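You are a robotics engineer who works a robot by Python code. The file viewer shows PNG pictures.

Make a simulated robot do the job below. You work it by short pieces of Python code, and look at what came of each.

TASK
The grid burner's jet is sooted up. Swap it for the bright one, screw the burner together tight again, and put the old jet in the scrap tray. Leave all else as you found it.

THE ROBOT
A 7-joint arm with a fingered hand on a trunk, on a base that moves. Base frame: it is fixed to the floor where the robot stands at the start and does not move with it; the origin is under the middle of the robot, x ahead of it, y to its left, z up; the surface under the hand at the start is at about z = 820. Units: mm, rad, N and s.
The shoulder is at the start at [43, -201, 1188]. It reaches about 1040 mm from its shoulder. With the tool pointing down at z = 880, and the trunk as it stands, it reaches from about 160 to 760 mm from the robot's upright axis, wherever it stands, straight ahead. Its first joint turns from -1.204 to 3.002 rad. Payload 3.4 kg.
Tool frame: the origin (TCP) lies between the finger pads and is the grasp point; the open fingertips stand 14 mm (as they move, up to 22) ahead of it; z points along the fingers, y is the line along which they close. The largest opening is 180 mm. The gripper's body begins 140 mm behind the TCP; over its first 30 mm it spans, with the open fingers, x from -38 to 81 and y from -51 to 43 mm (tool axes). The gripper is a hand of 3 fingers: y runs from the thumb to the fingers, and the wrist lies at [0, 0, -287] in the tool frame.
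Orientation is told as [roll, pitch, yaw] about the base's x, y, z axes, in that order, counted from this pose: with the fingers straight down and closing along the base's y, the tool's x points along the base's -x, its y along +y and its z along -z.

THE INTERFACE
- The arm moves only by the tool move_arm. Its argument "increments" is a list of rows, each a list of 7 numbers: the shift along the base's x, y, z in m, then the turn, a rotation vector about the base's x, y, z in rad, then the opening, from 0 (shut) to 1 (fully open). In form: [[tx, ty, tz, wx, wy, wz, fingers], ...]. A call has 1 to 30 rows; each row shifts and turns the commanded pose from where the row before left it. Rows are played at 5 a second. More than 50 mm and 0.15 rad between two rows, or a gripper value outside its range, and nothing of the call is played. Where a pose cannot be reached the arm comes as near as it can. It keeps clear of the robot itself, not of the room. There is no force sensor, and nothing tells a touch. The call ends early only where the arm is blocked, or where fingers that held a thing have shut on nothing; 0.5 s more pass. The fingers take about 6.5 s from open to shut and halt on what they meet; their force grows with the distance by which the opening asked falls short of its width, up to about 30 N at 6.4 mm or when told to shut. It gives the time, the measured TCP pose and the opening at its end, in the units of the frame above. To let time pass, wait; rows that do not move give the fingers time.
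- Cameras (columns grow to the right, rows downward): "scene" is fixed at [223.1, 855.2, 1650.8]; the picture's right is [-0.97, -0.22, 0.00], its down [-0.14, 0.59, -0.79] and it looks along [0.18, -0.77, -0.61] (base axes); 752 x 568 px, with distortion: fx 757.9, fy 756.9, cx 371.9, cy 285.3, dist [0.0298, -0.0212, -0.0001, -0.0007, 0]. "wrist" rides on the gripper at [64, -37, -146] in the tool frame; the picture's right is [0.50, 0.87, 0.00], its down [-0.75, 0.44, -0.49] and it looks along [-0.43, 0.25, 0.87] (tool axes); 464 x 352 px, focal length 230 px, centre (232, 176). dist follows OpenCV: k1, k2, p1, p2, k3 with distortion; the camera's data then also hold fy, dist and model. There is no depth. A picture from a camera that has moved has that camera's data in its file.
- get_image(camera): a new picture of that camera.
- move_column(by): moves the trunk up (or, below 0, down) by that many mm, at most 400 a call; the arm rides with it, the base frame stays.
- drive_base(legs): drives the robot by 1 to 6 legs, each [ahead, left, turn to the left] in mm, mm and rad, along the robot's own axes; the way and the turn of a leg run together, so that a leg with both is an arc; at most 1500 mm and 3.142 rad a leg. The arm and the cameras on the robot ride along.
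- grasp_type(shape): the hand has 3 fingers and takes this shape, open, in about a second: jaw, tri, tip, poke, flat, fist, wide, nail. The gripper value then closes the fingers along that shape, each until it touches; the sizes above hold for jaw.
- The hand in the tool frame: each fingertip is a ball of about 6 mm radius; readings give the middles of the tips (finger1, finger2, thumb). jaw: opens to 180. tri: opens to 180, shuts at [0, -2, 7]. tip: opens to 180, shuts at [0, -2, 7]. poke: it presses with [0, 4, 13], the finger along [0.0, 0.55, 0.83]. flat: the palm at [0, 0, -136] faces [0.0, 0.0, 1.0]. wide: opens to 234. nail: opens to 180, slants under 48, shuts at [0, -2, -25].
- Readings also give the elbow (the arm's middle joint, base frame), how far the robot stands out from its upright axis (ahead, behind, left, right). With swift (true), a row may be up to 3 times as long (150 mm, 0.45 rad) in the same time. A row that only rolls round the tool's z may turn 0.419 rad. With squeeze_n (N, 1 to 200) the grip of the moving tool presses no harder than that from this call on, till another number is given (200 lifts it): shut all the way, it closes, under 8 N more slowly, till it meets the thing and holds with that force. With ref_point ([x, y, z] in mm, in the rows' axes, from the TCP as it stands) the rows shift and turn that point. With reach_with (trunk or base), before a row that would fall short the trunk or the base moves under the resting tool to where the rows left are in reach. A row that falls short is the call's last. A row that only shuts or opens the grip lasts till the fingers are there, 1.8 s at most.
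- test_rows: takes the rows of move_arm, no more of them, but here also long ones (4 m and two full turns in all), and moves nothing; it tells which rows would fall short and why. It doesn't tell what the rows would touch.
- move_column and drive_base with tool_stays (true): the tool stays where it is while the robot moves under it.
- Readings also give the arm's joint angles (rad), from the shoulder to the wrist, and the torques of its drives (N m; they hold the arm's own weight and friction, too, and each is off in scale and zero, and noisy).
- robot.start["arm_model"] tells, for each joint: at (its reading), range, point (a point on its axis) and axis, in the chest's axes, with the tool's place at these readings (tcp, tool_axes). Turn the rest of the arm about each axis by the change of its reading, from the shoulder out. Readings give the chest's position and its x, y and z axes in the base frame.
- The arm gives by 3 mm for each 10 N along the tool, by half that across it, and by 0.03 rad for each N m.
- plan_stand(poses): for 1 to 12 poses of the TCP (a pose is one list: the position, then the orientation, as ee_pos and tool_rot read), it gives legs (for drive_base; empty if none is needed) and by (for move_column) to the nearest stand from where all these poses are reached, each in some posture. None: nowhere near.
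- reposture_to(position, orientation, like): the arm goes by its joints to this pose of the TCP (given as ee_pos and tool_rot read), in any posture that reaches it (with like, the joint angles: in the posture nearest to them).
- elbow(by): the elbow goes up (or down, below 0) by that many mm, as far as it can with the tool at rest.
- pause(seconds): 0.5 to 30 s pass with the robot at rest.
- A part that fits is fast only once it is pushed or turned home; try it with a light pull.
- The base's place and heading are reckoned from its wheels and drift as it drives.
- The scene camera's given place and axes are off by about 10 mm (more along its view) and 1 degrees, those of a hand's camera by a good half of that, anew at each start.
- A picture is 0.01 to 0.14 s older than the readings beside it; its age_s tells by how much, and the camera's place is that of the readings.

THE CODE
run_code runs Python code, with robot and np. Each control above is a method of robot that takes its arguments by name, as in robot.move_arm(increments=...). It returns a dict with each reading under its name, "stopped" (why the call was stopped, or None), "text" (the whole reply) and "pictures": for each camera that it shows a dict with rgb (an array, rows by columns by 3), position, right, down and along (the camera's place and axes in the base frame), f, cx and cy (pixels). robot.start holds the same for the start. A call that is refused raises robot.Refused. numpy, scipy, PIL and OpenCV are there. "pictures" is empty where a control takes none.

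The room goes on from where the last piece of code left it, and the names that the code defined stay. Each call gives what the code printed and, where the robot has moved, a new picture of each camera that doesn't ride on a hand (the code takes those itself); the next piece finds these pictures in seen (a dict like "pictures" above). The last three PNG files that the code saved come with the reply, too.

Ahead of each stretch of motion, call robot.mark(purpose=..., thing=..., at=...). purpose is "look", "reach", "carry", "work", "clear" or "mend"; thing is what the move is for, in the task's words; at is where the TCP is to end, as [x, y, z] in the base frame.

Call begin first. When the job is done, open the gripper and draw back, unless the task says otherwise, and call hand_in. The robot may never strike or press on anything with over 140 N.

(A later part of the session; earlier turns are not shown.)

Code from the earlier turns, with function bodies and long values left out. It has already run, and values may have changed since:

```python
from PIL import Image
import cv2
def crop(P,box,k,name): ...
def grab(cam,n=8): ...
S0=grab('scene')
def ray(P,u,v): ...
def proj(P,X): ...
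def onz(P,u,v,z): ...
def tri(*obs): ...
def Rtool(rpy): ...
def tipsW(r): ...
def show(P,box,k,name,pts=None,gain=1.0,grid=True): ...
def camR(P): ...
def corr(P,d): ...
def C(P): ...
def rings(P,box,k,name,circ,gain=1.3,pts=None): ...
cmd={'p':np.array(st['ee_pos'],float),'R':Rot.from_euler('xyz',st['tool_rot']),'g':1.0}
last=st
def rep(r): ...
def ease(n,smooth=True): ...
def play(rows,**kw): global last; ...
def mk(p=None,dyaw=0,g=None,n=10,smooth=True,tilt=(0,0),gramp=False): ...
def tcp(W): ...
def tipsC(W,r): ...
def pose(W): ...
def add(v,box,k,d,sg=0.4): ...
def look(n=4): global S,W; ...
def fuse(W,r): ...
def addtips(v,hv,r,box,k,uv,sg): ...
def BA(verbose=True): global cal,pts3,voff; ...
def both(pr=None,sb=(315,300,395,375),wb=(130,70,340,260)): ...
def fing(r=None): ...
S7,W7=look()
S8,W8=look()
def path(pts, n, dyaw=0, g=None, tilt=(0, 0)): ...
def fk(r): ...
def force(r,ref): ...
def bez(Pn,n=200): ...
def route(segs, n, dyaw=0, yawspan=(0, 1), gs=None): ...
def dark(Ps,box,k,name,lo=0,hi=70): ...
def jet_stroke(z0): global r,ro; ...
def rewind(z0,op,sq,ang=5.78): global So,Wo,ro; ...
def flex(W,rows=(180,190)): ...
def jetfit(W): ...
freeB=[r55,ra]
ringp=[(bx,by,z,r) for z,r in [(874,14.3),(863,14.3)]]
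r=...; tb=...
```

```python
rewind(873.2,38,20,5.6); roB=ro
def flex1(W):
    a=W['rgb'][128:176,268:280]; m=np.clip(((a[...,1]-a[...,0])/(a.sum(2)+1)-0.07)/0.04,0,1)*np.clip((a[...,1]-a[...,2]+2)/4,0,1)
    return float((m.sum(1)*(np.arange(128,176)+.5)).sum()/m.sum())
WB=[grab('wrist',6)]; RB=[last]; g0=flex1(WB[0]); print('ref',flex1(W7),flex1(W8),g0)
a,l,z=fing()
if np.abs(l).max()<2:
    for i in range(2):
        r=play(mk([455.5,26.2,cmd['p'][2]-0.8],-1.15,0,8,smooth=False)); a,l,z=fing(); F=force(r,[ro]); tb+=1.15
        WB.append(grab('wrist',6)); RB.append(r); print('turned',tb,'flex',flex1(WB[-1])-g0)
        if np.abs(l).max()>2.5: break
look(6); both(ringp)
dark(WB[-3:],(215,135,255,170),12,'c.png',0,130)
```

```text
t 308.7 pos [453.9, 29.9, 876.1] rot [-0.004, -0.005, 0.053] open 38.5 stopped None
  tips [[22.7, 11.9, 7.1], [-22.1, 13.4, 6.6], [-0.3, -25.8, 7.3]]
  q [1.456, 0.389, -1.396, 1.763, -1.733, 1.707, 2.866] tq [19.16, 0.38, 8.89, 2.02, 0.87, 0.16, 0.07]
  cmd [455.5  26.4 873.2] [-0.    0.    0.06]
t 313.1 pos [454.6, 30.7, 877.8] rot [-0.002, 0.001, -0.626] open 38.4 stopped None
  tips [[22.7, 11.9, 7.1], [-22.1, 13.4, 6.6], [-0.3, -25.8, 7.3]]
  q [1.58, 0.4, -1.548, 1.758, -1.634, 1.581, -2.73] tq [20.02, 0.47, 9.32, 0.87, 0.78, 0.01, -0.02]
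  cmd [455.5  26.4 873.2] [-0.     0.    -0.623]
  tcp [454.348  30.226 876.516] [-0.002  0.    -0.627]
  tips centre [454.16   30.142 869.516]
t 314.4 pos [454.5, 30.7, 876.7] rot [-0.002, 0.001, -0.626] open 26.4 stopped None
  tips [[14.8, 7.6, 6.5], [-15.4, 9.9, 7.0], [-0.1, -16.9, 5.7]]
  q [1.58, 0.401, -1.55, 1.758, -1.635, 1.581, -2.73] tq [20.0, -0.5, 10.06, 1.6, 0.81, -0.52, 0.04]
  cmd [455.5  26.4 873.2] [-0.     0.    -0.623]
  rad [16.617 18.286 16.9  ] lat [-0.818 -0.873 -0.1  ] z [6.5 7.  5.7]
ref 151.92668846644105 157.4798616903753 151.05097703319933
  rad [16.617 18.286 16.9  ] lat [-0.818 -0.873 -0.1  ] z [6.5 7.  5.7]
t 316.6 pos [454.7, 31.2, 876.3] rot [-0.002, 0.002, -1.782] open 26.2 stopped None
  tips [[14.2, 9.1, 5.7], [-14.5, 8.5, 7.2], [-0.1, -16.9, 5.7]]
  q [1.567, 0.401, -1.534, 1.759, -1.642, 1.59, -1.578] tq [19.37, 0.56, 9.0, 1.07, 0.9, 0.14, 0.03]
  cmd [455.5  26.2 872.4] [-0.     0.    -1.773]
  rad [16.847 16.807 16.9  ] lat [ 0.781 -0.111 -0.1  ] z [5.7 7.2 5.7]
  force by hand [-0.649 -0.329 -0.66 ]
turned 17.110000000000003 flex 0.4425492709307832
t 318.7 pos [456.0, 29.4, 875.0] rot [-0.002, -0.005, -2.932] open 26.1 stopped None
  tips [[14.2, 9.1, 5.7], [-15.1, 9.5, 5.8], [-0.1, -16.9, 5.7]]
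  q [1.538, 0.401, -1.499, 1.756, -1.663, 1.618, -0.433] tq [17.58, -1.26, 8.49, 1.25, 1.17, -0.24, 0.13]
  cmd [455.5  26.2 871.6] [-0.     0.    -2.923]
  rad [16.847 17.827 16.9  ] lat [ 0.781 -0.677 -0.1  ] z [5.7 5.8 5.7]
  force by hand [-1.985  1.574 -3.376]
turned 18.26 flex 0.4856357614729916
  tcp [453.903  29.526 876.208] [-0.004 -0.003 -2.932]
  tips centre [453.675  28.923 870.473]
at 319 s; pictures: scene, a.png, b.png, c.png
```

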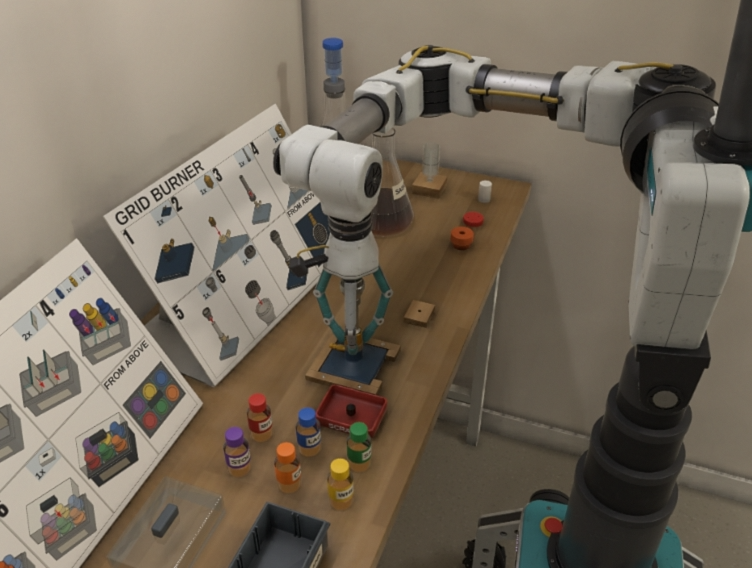

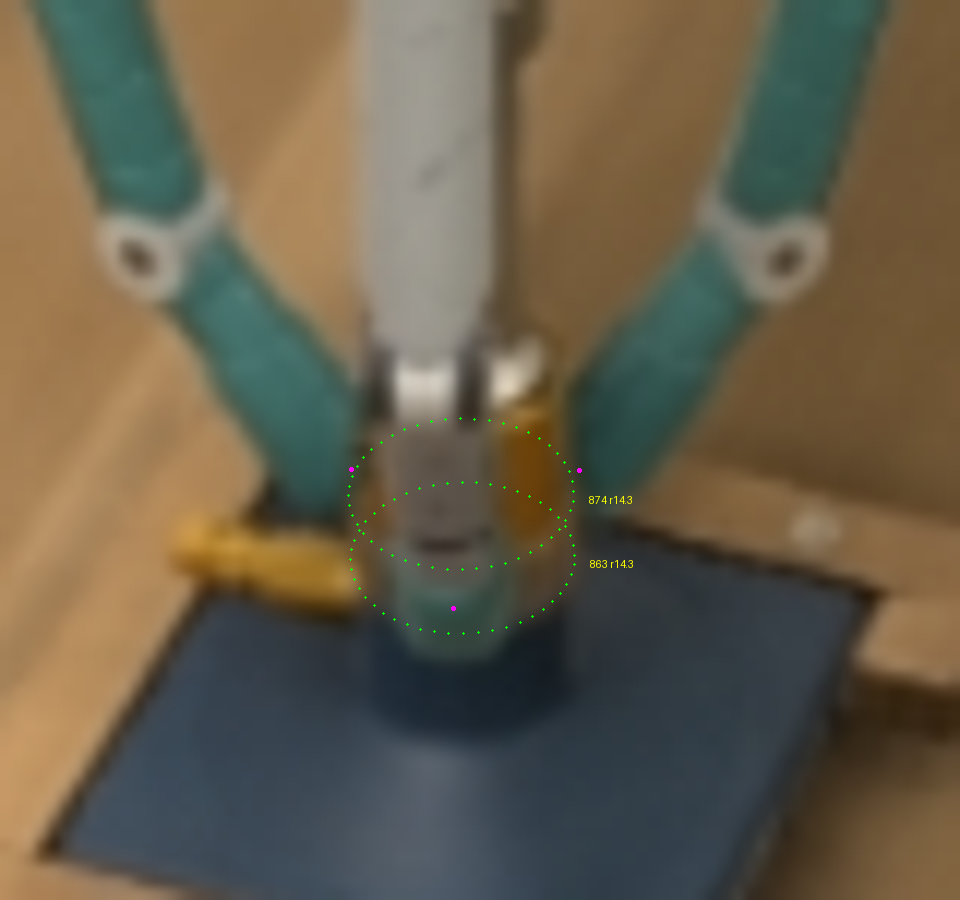

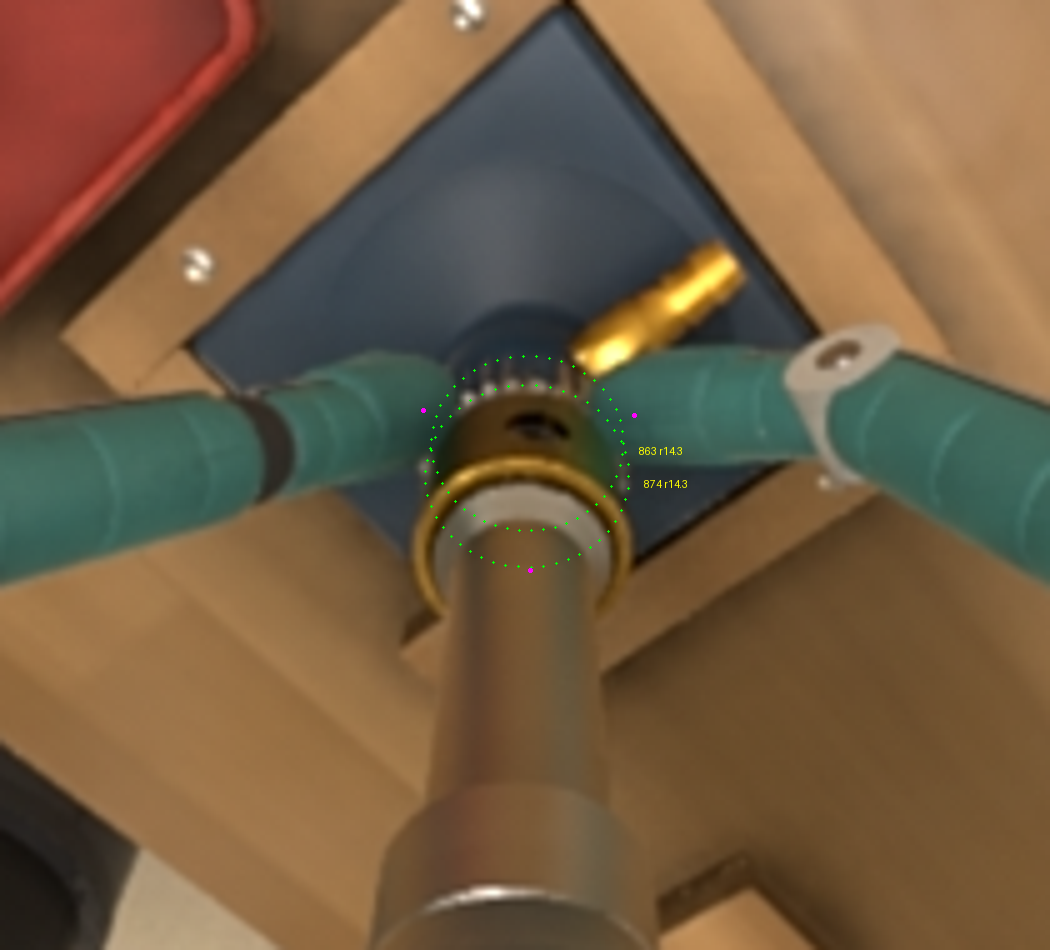

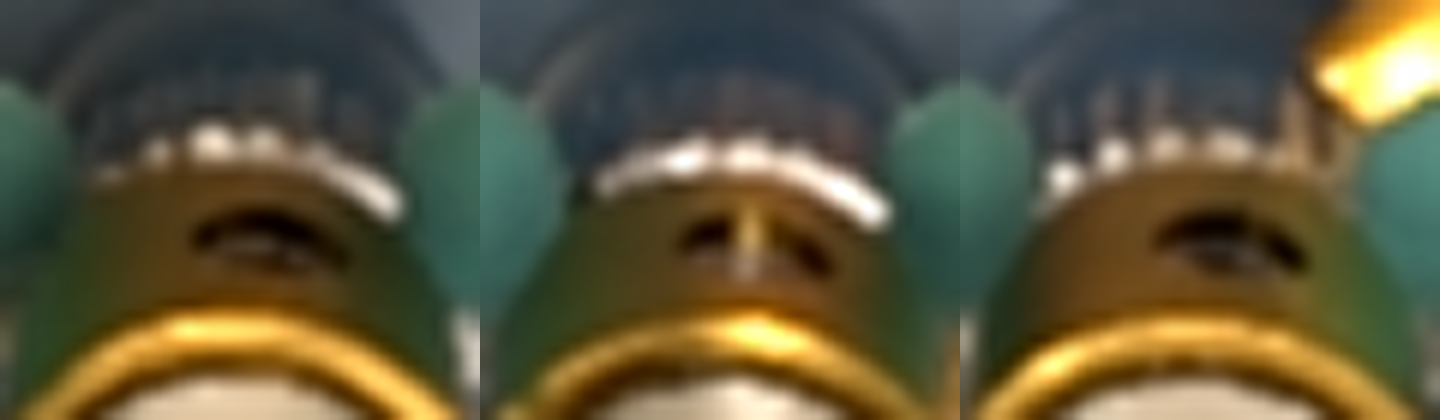

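```python
def hole(W):
    a=W['rgb'][151:159,221:249,0]; c=a.min(0); m=np.clip((28-c)/18,0,1); x=np.arange(221,249)+.5
    i=np.where(m>0.5)[0]
    return (x[i[0]],x[i[-1]]) if len(i) else None
fl=0.4
for i in range(8):
    d=0.2 if fl>-1 else 0.11
    r=play(mk(None,-d,0,2,smooth=False)); a,l,z=fing(); F=force(r,[roB]); tb+=d
    WB.append(grab('wrist',6)); RB.append(r); fl=flex1(WB[-1])-g0; print('turned',round(tb,2),'flex',fl)
    if fl<-2.8 or np.abs(l).max()>3.6: break
look(6); both(ringp)
def strip(Ws,name):
    ims=[cv2.resize(np.clip(x['rgb'][135:170,212:258]/130,0,1),None,fx=9,fy=9,interpolation=cv2.INTER_CUBIC) for x in Ws]
    while len(ims)%3: ims.append(ims[0]*0)
    Image.fromarray((np.clip(np.vstack([np.hstack(ims[i:i+3]) for i in range(0,len(ims),3)]),0,1)*255).astype(np.uint8)).save(name)
strip(WB[2:],'c.png')
```

```text
t 319.6 pos [455.6, 29.3, 874.9] rot [-0.004, -0.004, -3.13] open 26.2 stopped None
  tips [[15.1, 7.7, 6.2], [-14.1, 11.1, 6.1], [-0.1, -16.9, 5.7]]
  q [1.532, 0.401, -1.492, 1.758, -1.669, 1.623, -0.232] tq [19.42, -1.11, 8.57, 1.88, 1.47, -0.17, 0.08]
  cmd [455.5  26.2 871.6] [-0.     0.    -3.123]
  rad [16.927 17.761 16.9  ] lat [-0.882 -2.563 -0.1  ] z [6.2 6.1 5.7]
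  force by hand [-2.508  1.286 -1.033]
turned 18.46 flex -0.11327668657162349
t 320.6 pos [454.1, 29.4, 875.9] rot [-0.003, -0.004, 2.957] open 26.1 stopped None
  tips [[15.9, 6.7, 7.2], [-14.1, 11.1, 6.1], [-0.1, -16.9, 5.7]]
  q [1.539, 0.401, -1.503, 1.758, -1.663, 1.614, -0.033] tq [18.9, -1.0, 9.2, 2.34, 1.18, -0.36, 0.25]
  cmd [455.5  26.2 871.6] [-0.    0.    2.96]
  rad [17.119 17.761 16.9  ] lat [-2.148 -2.563 -0.1  ] z [7.2 6.1 5.7]
  force by hand [-1.583  1.795 -1.332]
turned 18.66 flex -1.4957051507849712
t 321.5 pos [454.3, 29.5, 875.9] rot [0.001, -0.004, 2.849] open 26.1 stopped None
  tips [[16.0, 8.3, 6.9], [-14.1, 11.1, 6.1], [-0.1, -16.9, 5.7]]
  q [1.536, 0.4, -1.499, 1.756, -1.665, 1.618, 0.072] tq [18.67, -0.84, 9.56, 1.31, 0.88, -0.7, 0.35]
  cmd [455.5  26.2 871.6] [-0.    0.    2.85]
  rad [18.006 17.761 16.9  ] lat [-0.812 -2.563 -0.1  ] z [6.9 6.1 5.7]
  force by hand [-0.32   2.684 -1.872]
turned 18.77 flex -1.0914319447187495
t 322.5 pos [454.1, 29.3, 875.8] rot [-0.002, -0.003, 2.74] open 26.1 stopped None
  tips [[15.7, 8.0, 6.4], [-14.1, 11.1, 6.1], [-0.1, -16.9, 5.7]]
  q [1.534, 0.4, -1.496, 1.758, -1.667, 1.621, 0.182] tq [19.08, -0.3, 8.6, 1.4, 1.33, -0.59, 0.2]
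  cmd [455.5  26.2 871.6] [-0.    0.    2.74]
  rad [17.596 17.761 16.9  ] lat [-0.922 -2.563 -0.1  ] z [6.4 6.1 5.7]
  force by hand [-1.738  2.309 -1.901]
turned 18.88 flex -0.9348406815404644
t 323.5 pos [454.8, 28.8, 875.6] rot [0.0, -0.006, 2.542] open 26.5 stopped None
  tips [[15.5, 6.4, 6.0], [-14.6, 12.8, 6.1], [-0.1, -16.9, 5.7]]
  q [1.527, 0.4, -1.489, 1.754, -1.672, 1.627, 0.377] tq [18.72, -3.12, 9.43, 2.11, 1.58, -1.21, 0.31]
  cmd [455.5  26.2 871.6] [-0.    0.    2.54]
  rad [16.623 19.044 16.9  ] lat [-2.208 -3.785 -0.1  ] z [6.  6.1 5.7]
  force by hand [-2.405  5.124 -1.936]
turned 19.08 flex -1.8643433126406421
  tcp [454.866  28.309 876.379] [ 0.001 -0.005  2.541]
  tips centre [454.623  27.537 870.445]
at 324 s; pictures: scene, a.png, b.png, c.png
```

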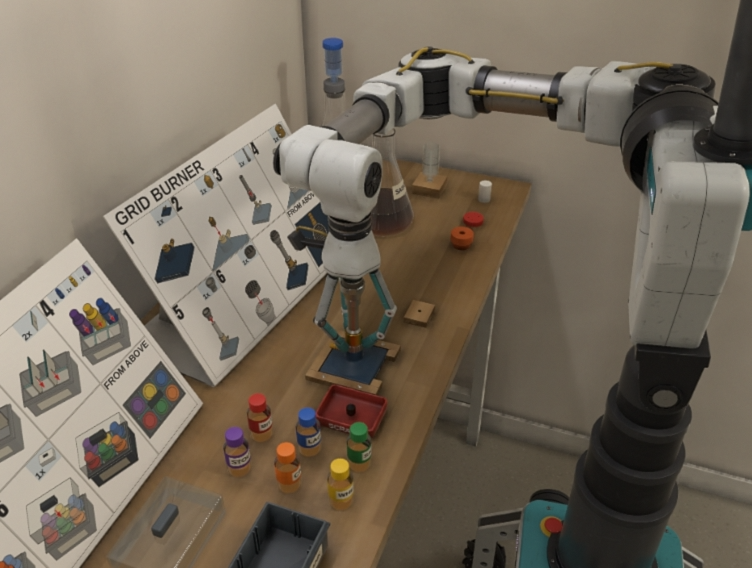

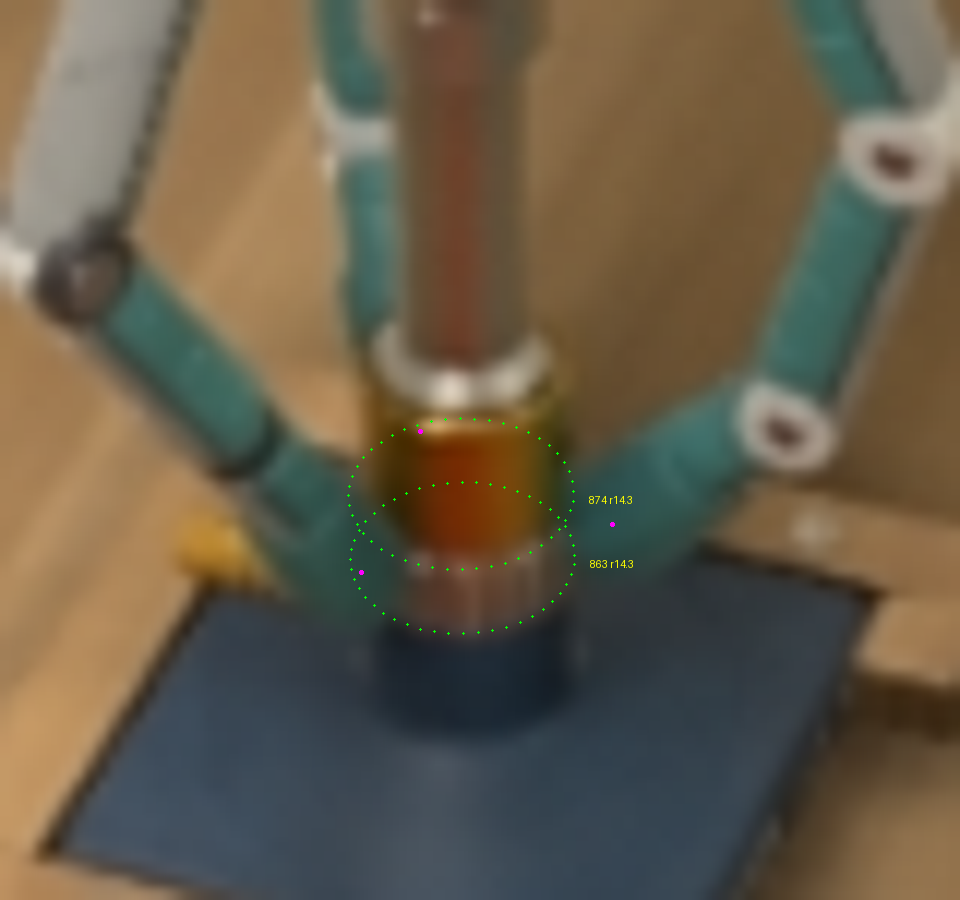

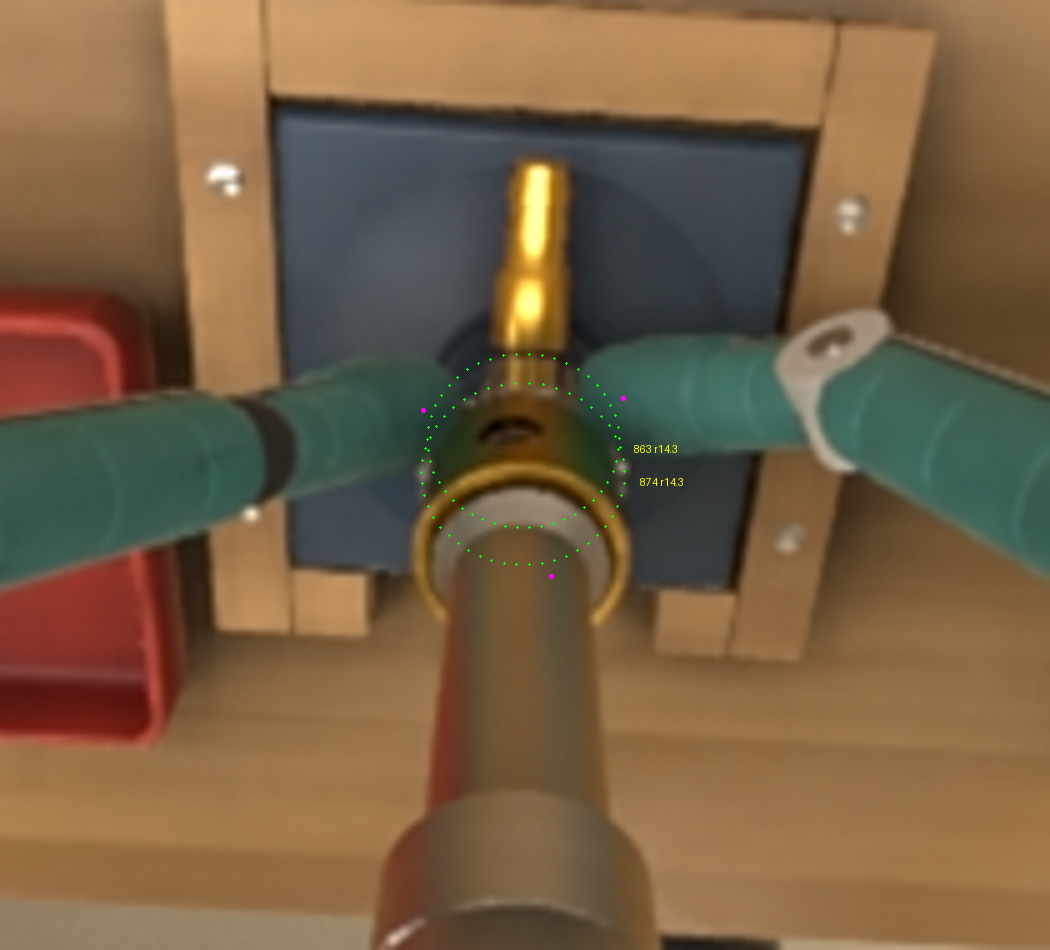

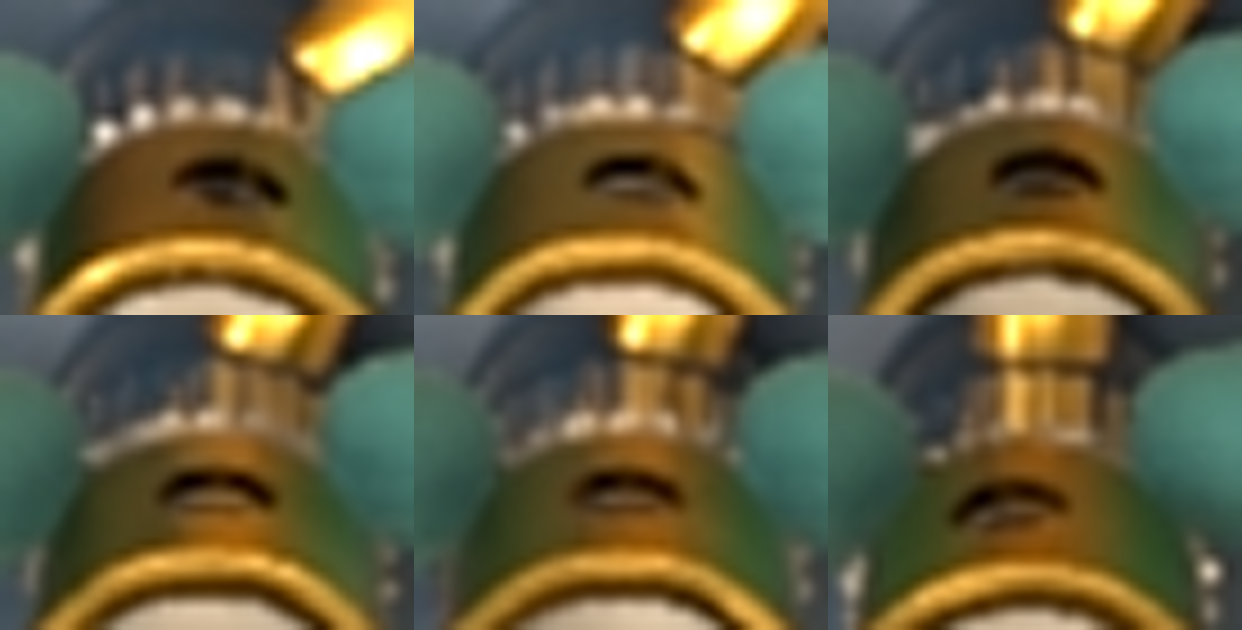

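```python
robot.mark(purpose='clear',thing='grid burner',at=[454.5,29,1100])
r=play([[0,0,0,0,0,0,34/180],[0,0,0.001,0,0,0,46/180],[0,0,0.004,0,0,0,60/180],[0,0,0.006,0,0,0,62/180]]); a,l,z=fing()
S60,W60=look(6); r60=r
if a.min()>31:
    rows,Q=route([[(455.5,26.2,1097)]],24,0,(0,1),[(0,80),(0.15,180)])
    r=play(rows); fing()
S61,W61=look(8); r61=r
def side(Ps,box,k,name,gain=1.4):
    ims=[cv2.resize(np.clip(P['rgb'][box[1]:box[3],box[0]:box[2]]*gain/255,0,1),None,fx=k,fy=k,interpolation=cv2.INTER_CUBIC) for P in Ps]
    Image.fromarray((np.clip(np.hstack(ims),0,1)*255).astype(np.uint8)).save(name)
side([S0,S61],(300,260,405,440),7,'a.png')
show(W61,(0,0,464,352),3,'b.png',gain=1.2)
Image.fromarray(np.clip(np.abs(S61['rgb']-S0['rgb'])*4,0,255).astype(np.uint8)).resize((1128,852)).save('c.png')
```

```text
t 325.5 pos [454.1, 28.7, 888.6] rot [0.0, -0.006, 2.536] open 62.4 stopped None
  tips [[32.3, 19.4, 7.2], [-32.5, 18.0, 7.4], [-0.5, -36.9, 7.0]]
  q [1.541, 0.401, -1.477, 1.761, -1.655, 1.641, 0.386] tq [19.64, 0.13, 10.02, 1.26, 0.75, 0.3, 0.04]
  cmd [455.5  26.2 882.6] [-0.    0.    2.54]
  rad [37.672 37.145 36.9  ] lat [ 0.65   0.662 -0.5  ] z [7.2 7.4 7. ]
  tcp [453.921  29.434 886.586] [-0.001 -0.007  2.536]
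  tips centre [453.599  29.465 879.388]
t 330.7 pos [454.6, 29.4, 1101.1] rot [-0.001, -0.008, 2.537] open 179.9 stopped None
  tips [[84.7, 49.0, 7.0], [-84.2, 48.5, 7.3], [-0.1, -97.4, 6.8]]
  q [1.977, 0.374, -1.473, 1.623, -1.244, 1.765, 0.332] tq [19.68, 0.87, 8.53, -1.47, 0.73, 0.02, -0.02]
  cmd [ 455.5   26.2 1097. ] [-0.    0.    2.54]
  rad [97.85  97.167 97.4  ] lat [ 0.084  0.099 -0.1  ] z [7.  7.3 6.8]
  tcp [ 453.878   29.371 1099.561] [-0.001 -0.008  2.536]
  tips centre [ 453.928   29.304 1092.527]
at 331 s; pictures: scene, a.png, b.png, c.png
```

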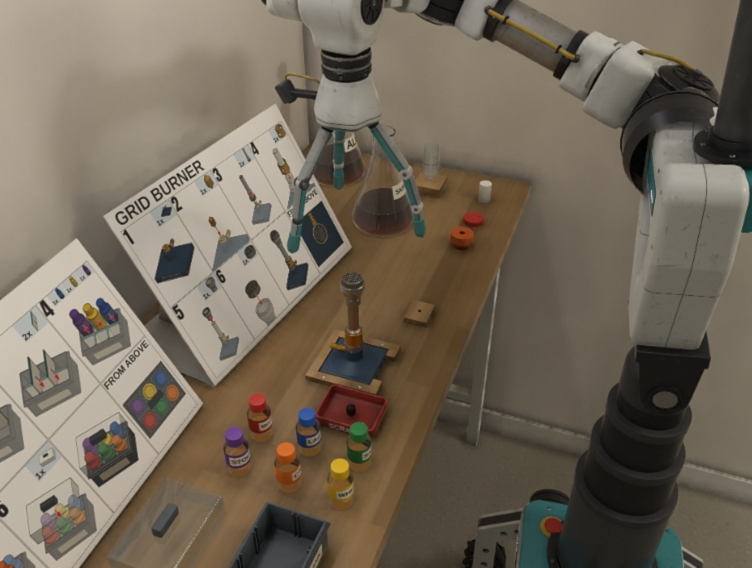

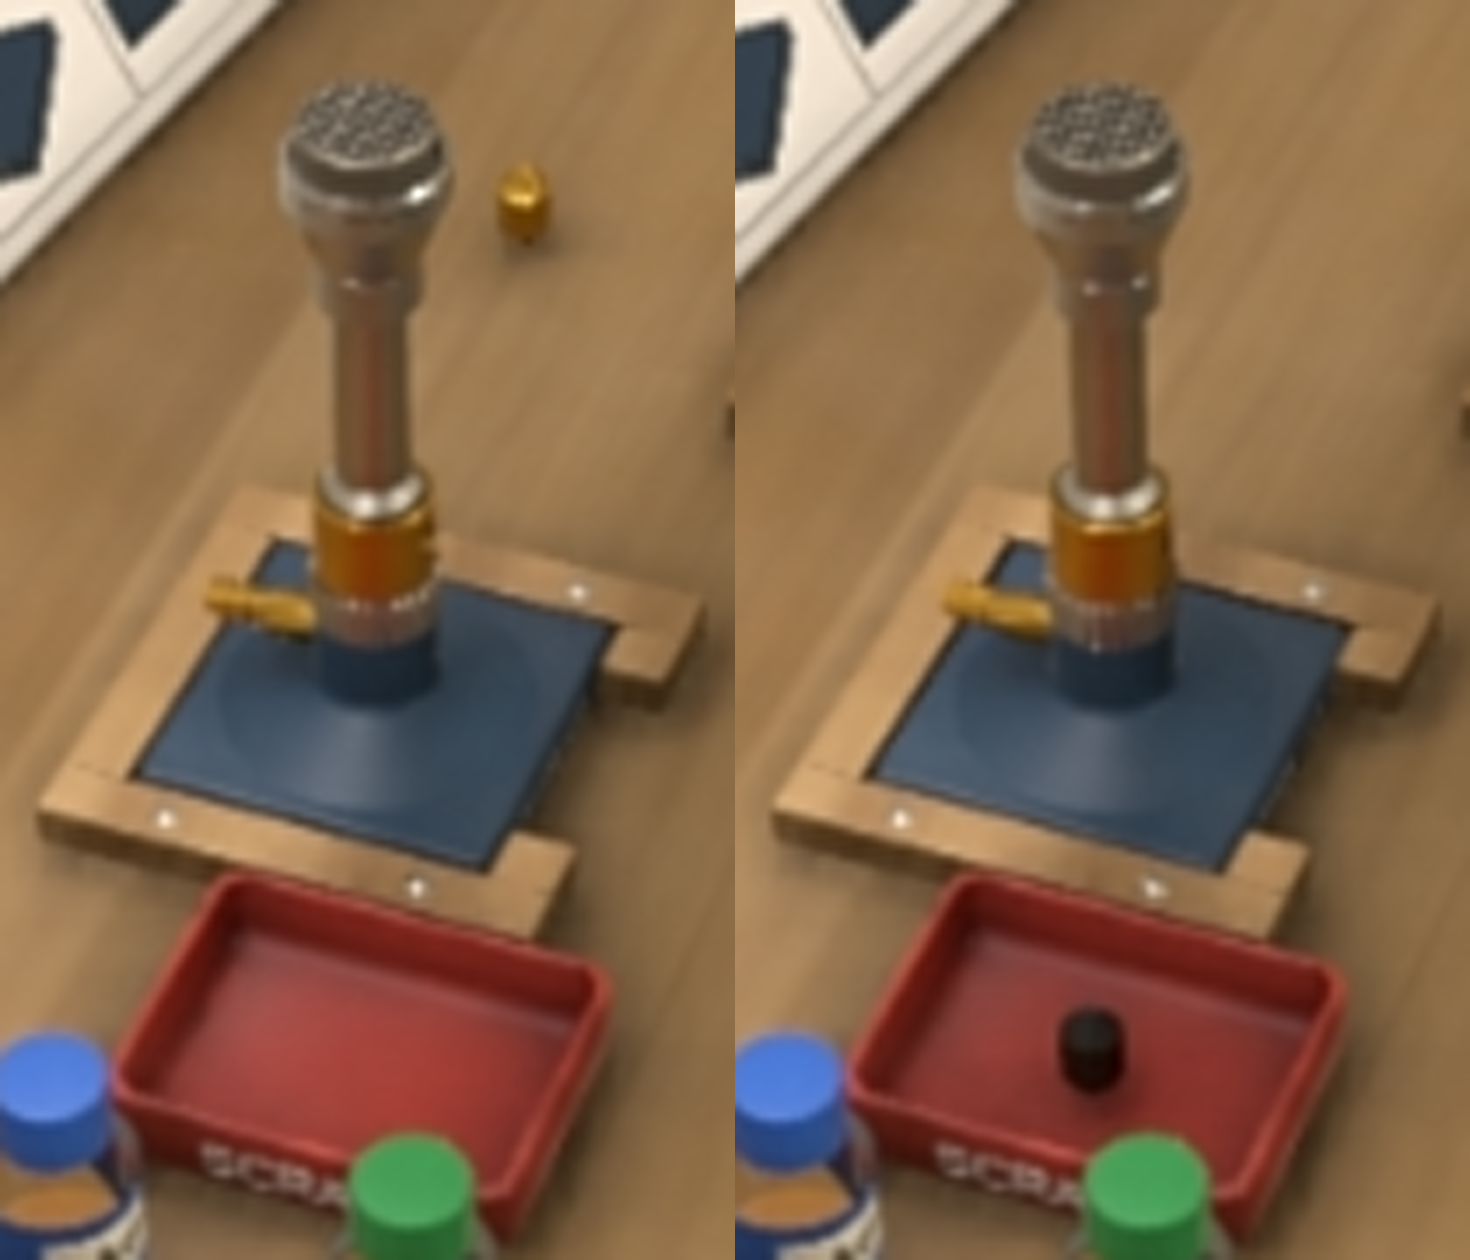

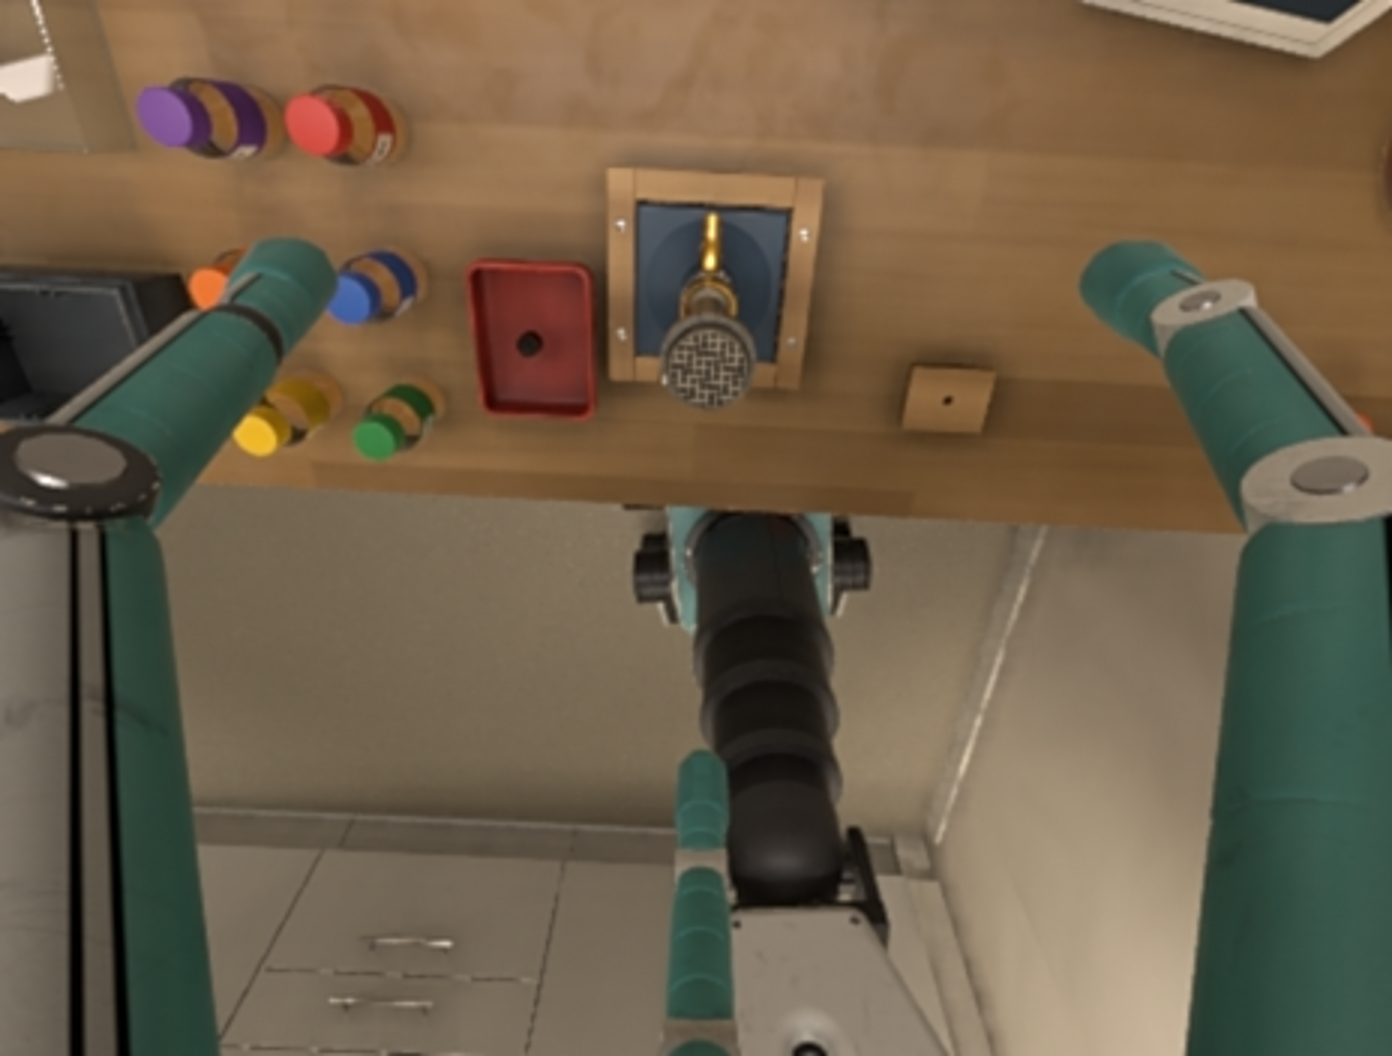

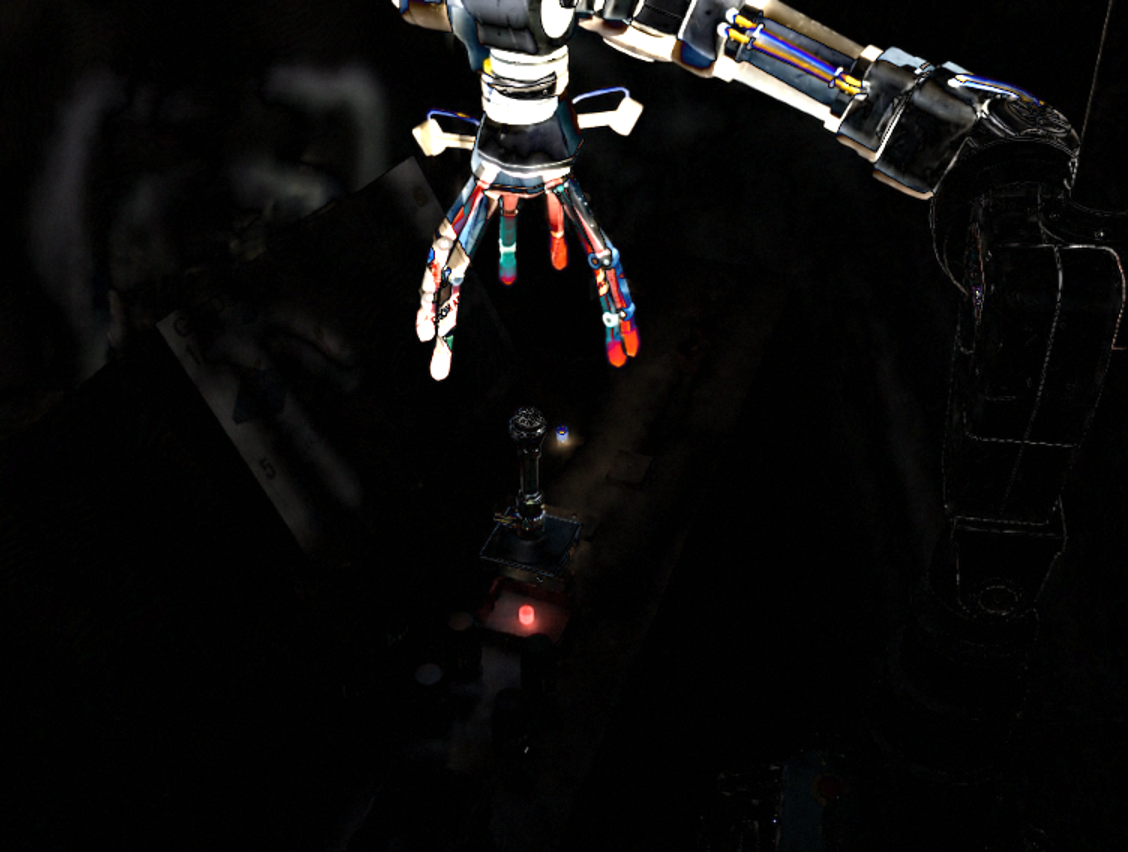

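Request:
hand_in()

```text
Handed in.
```

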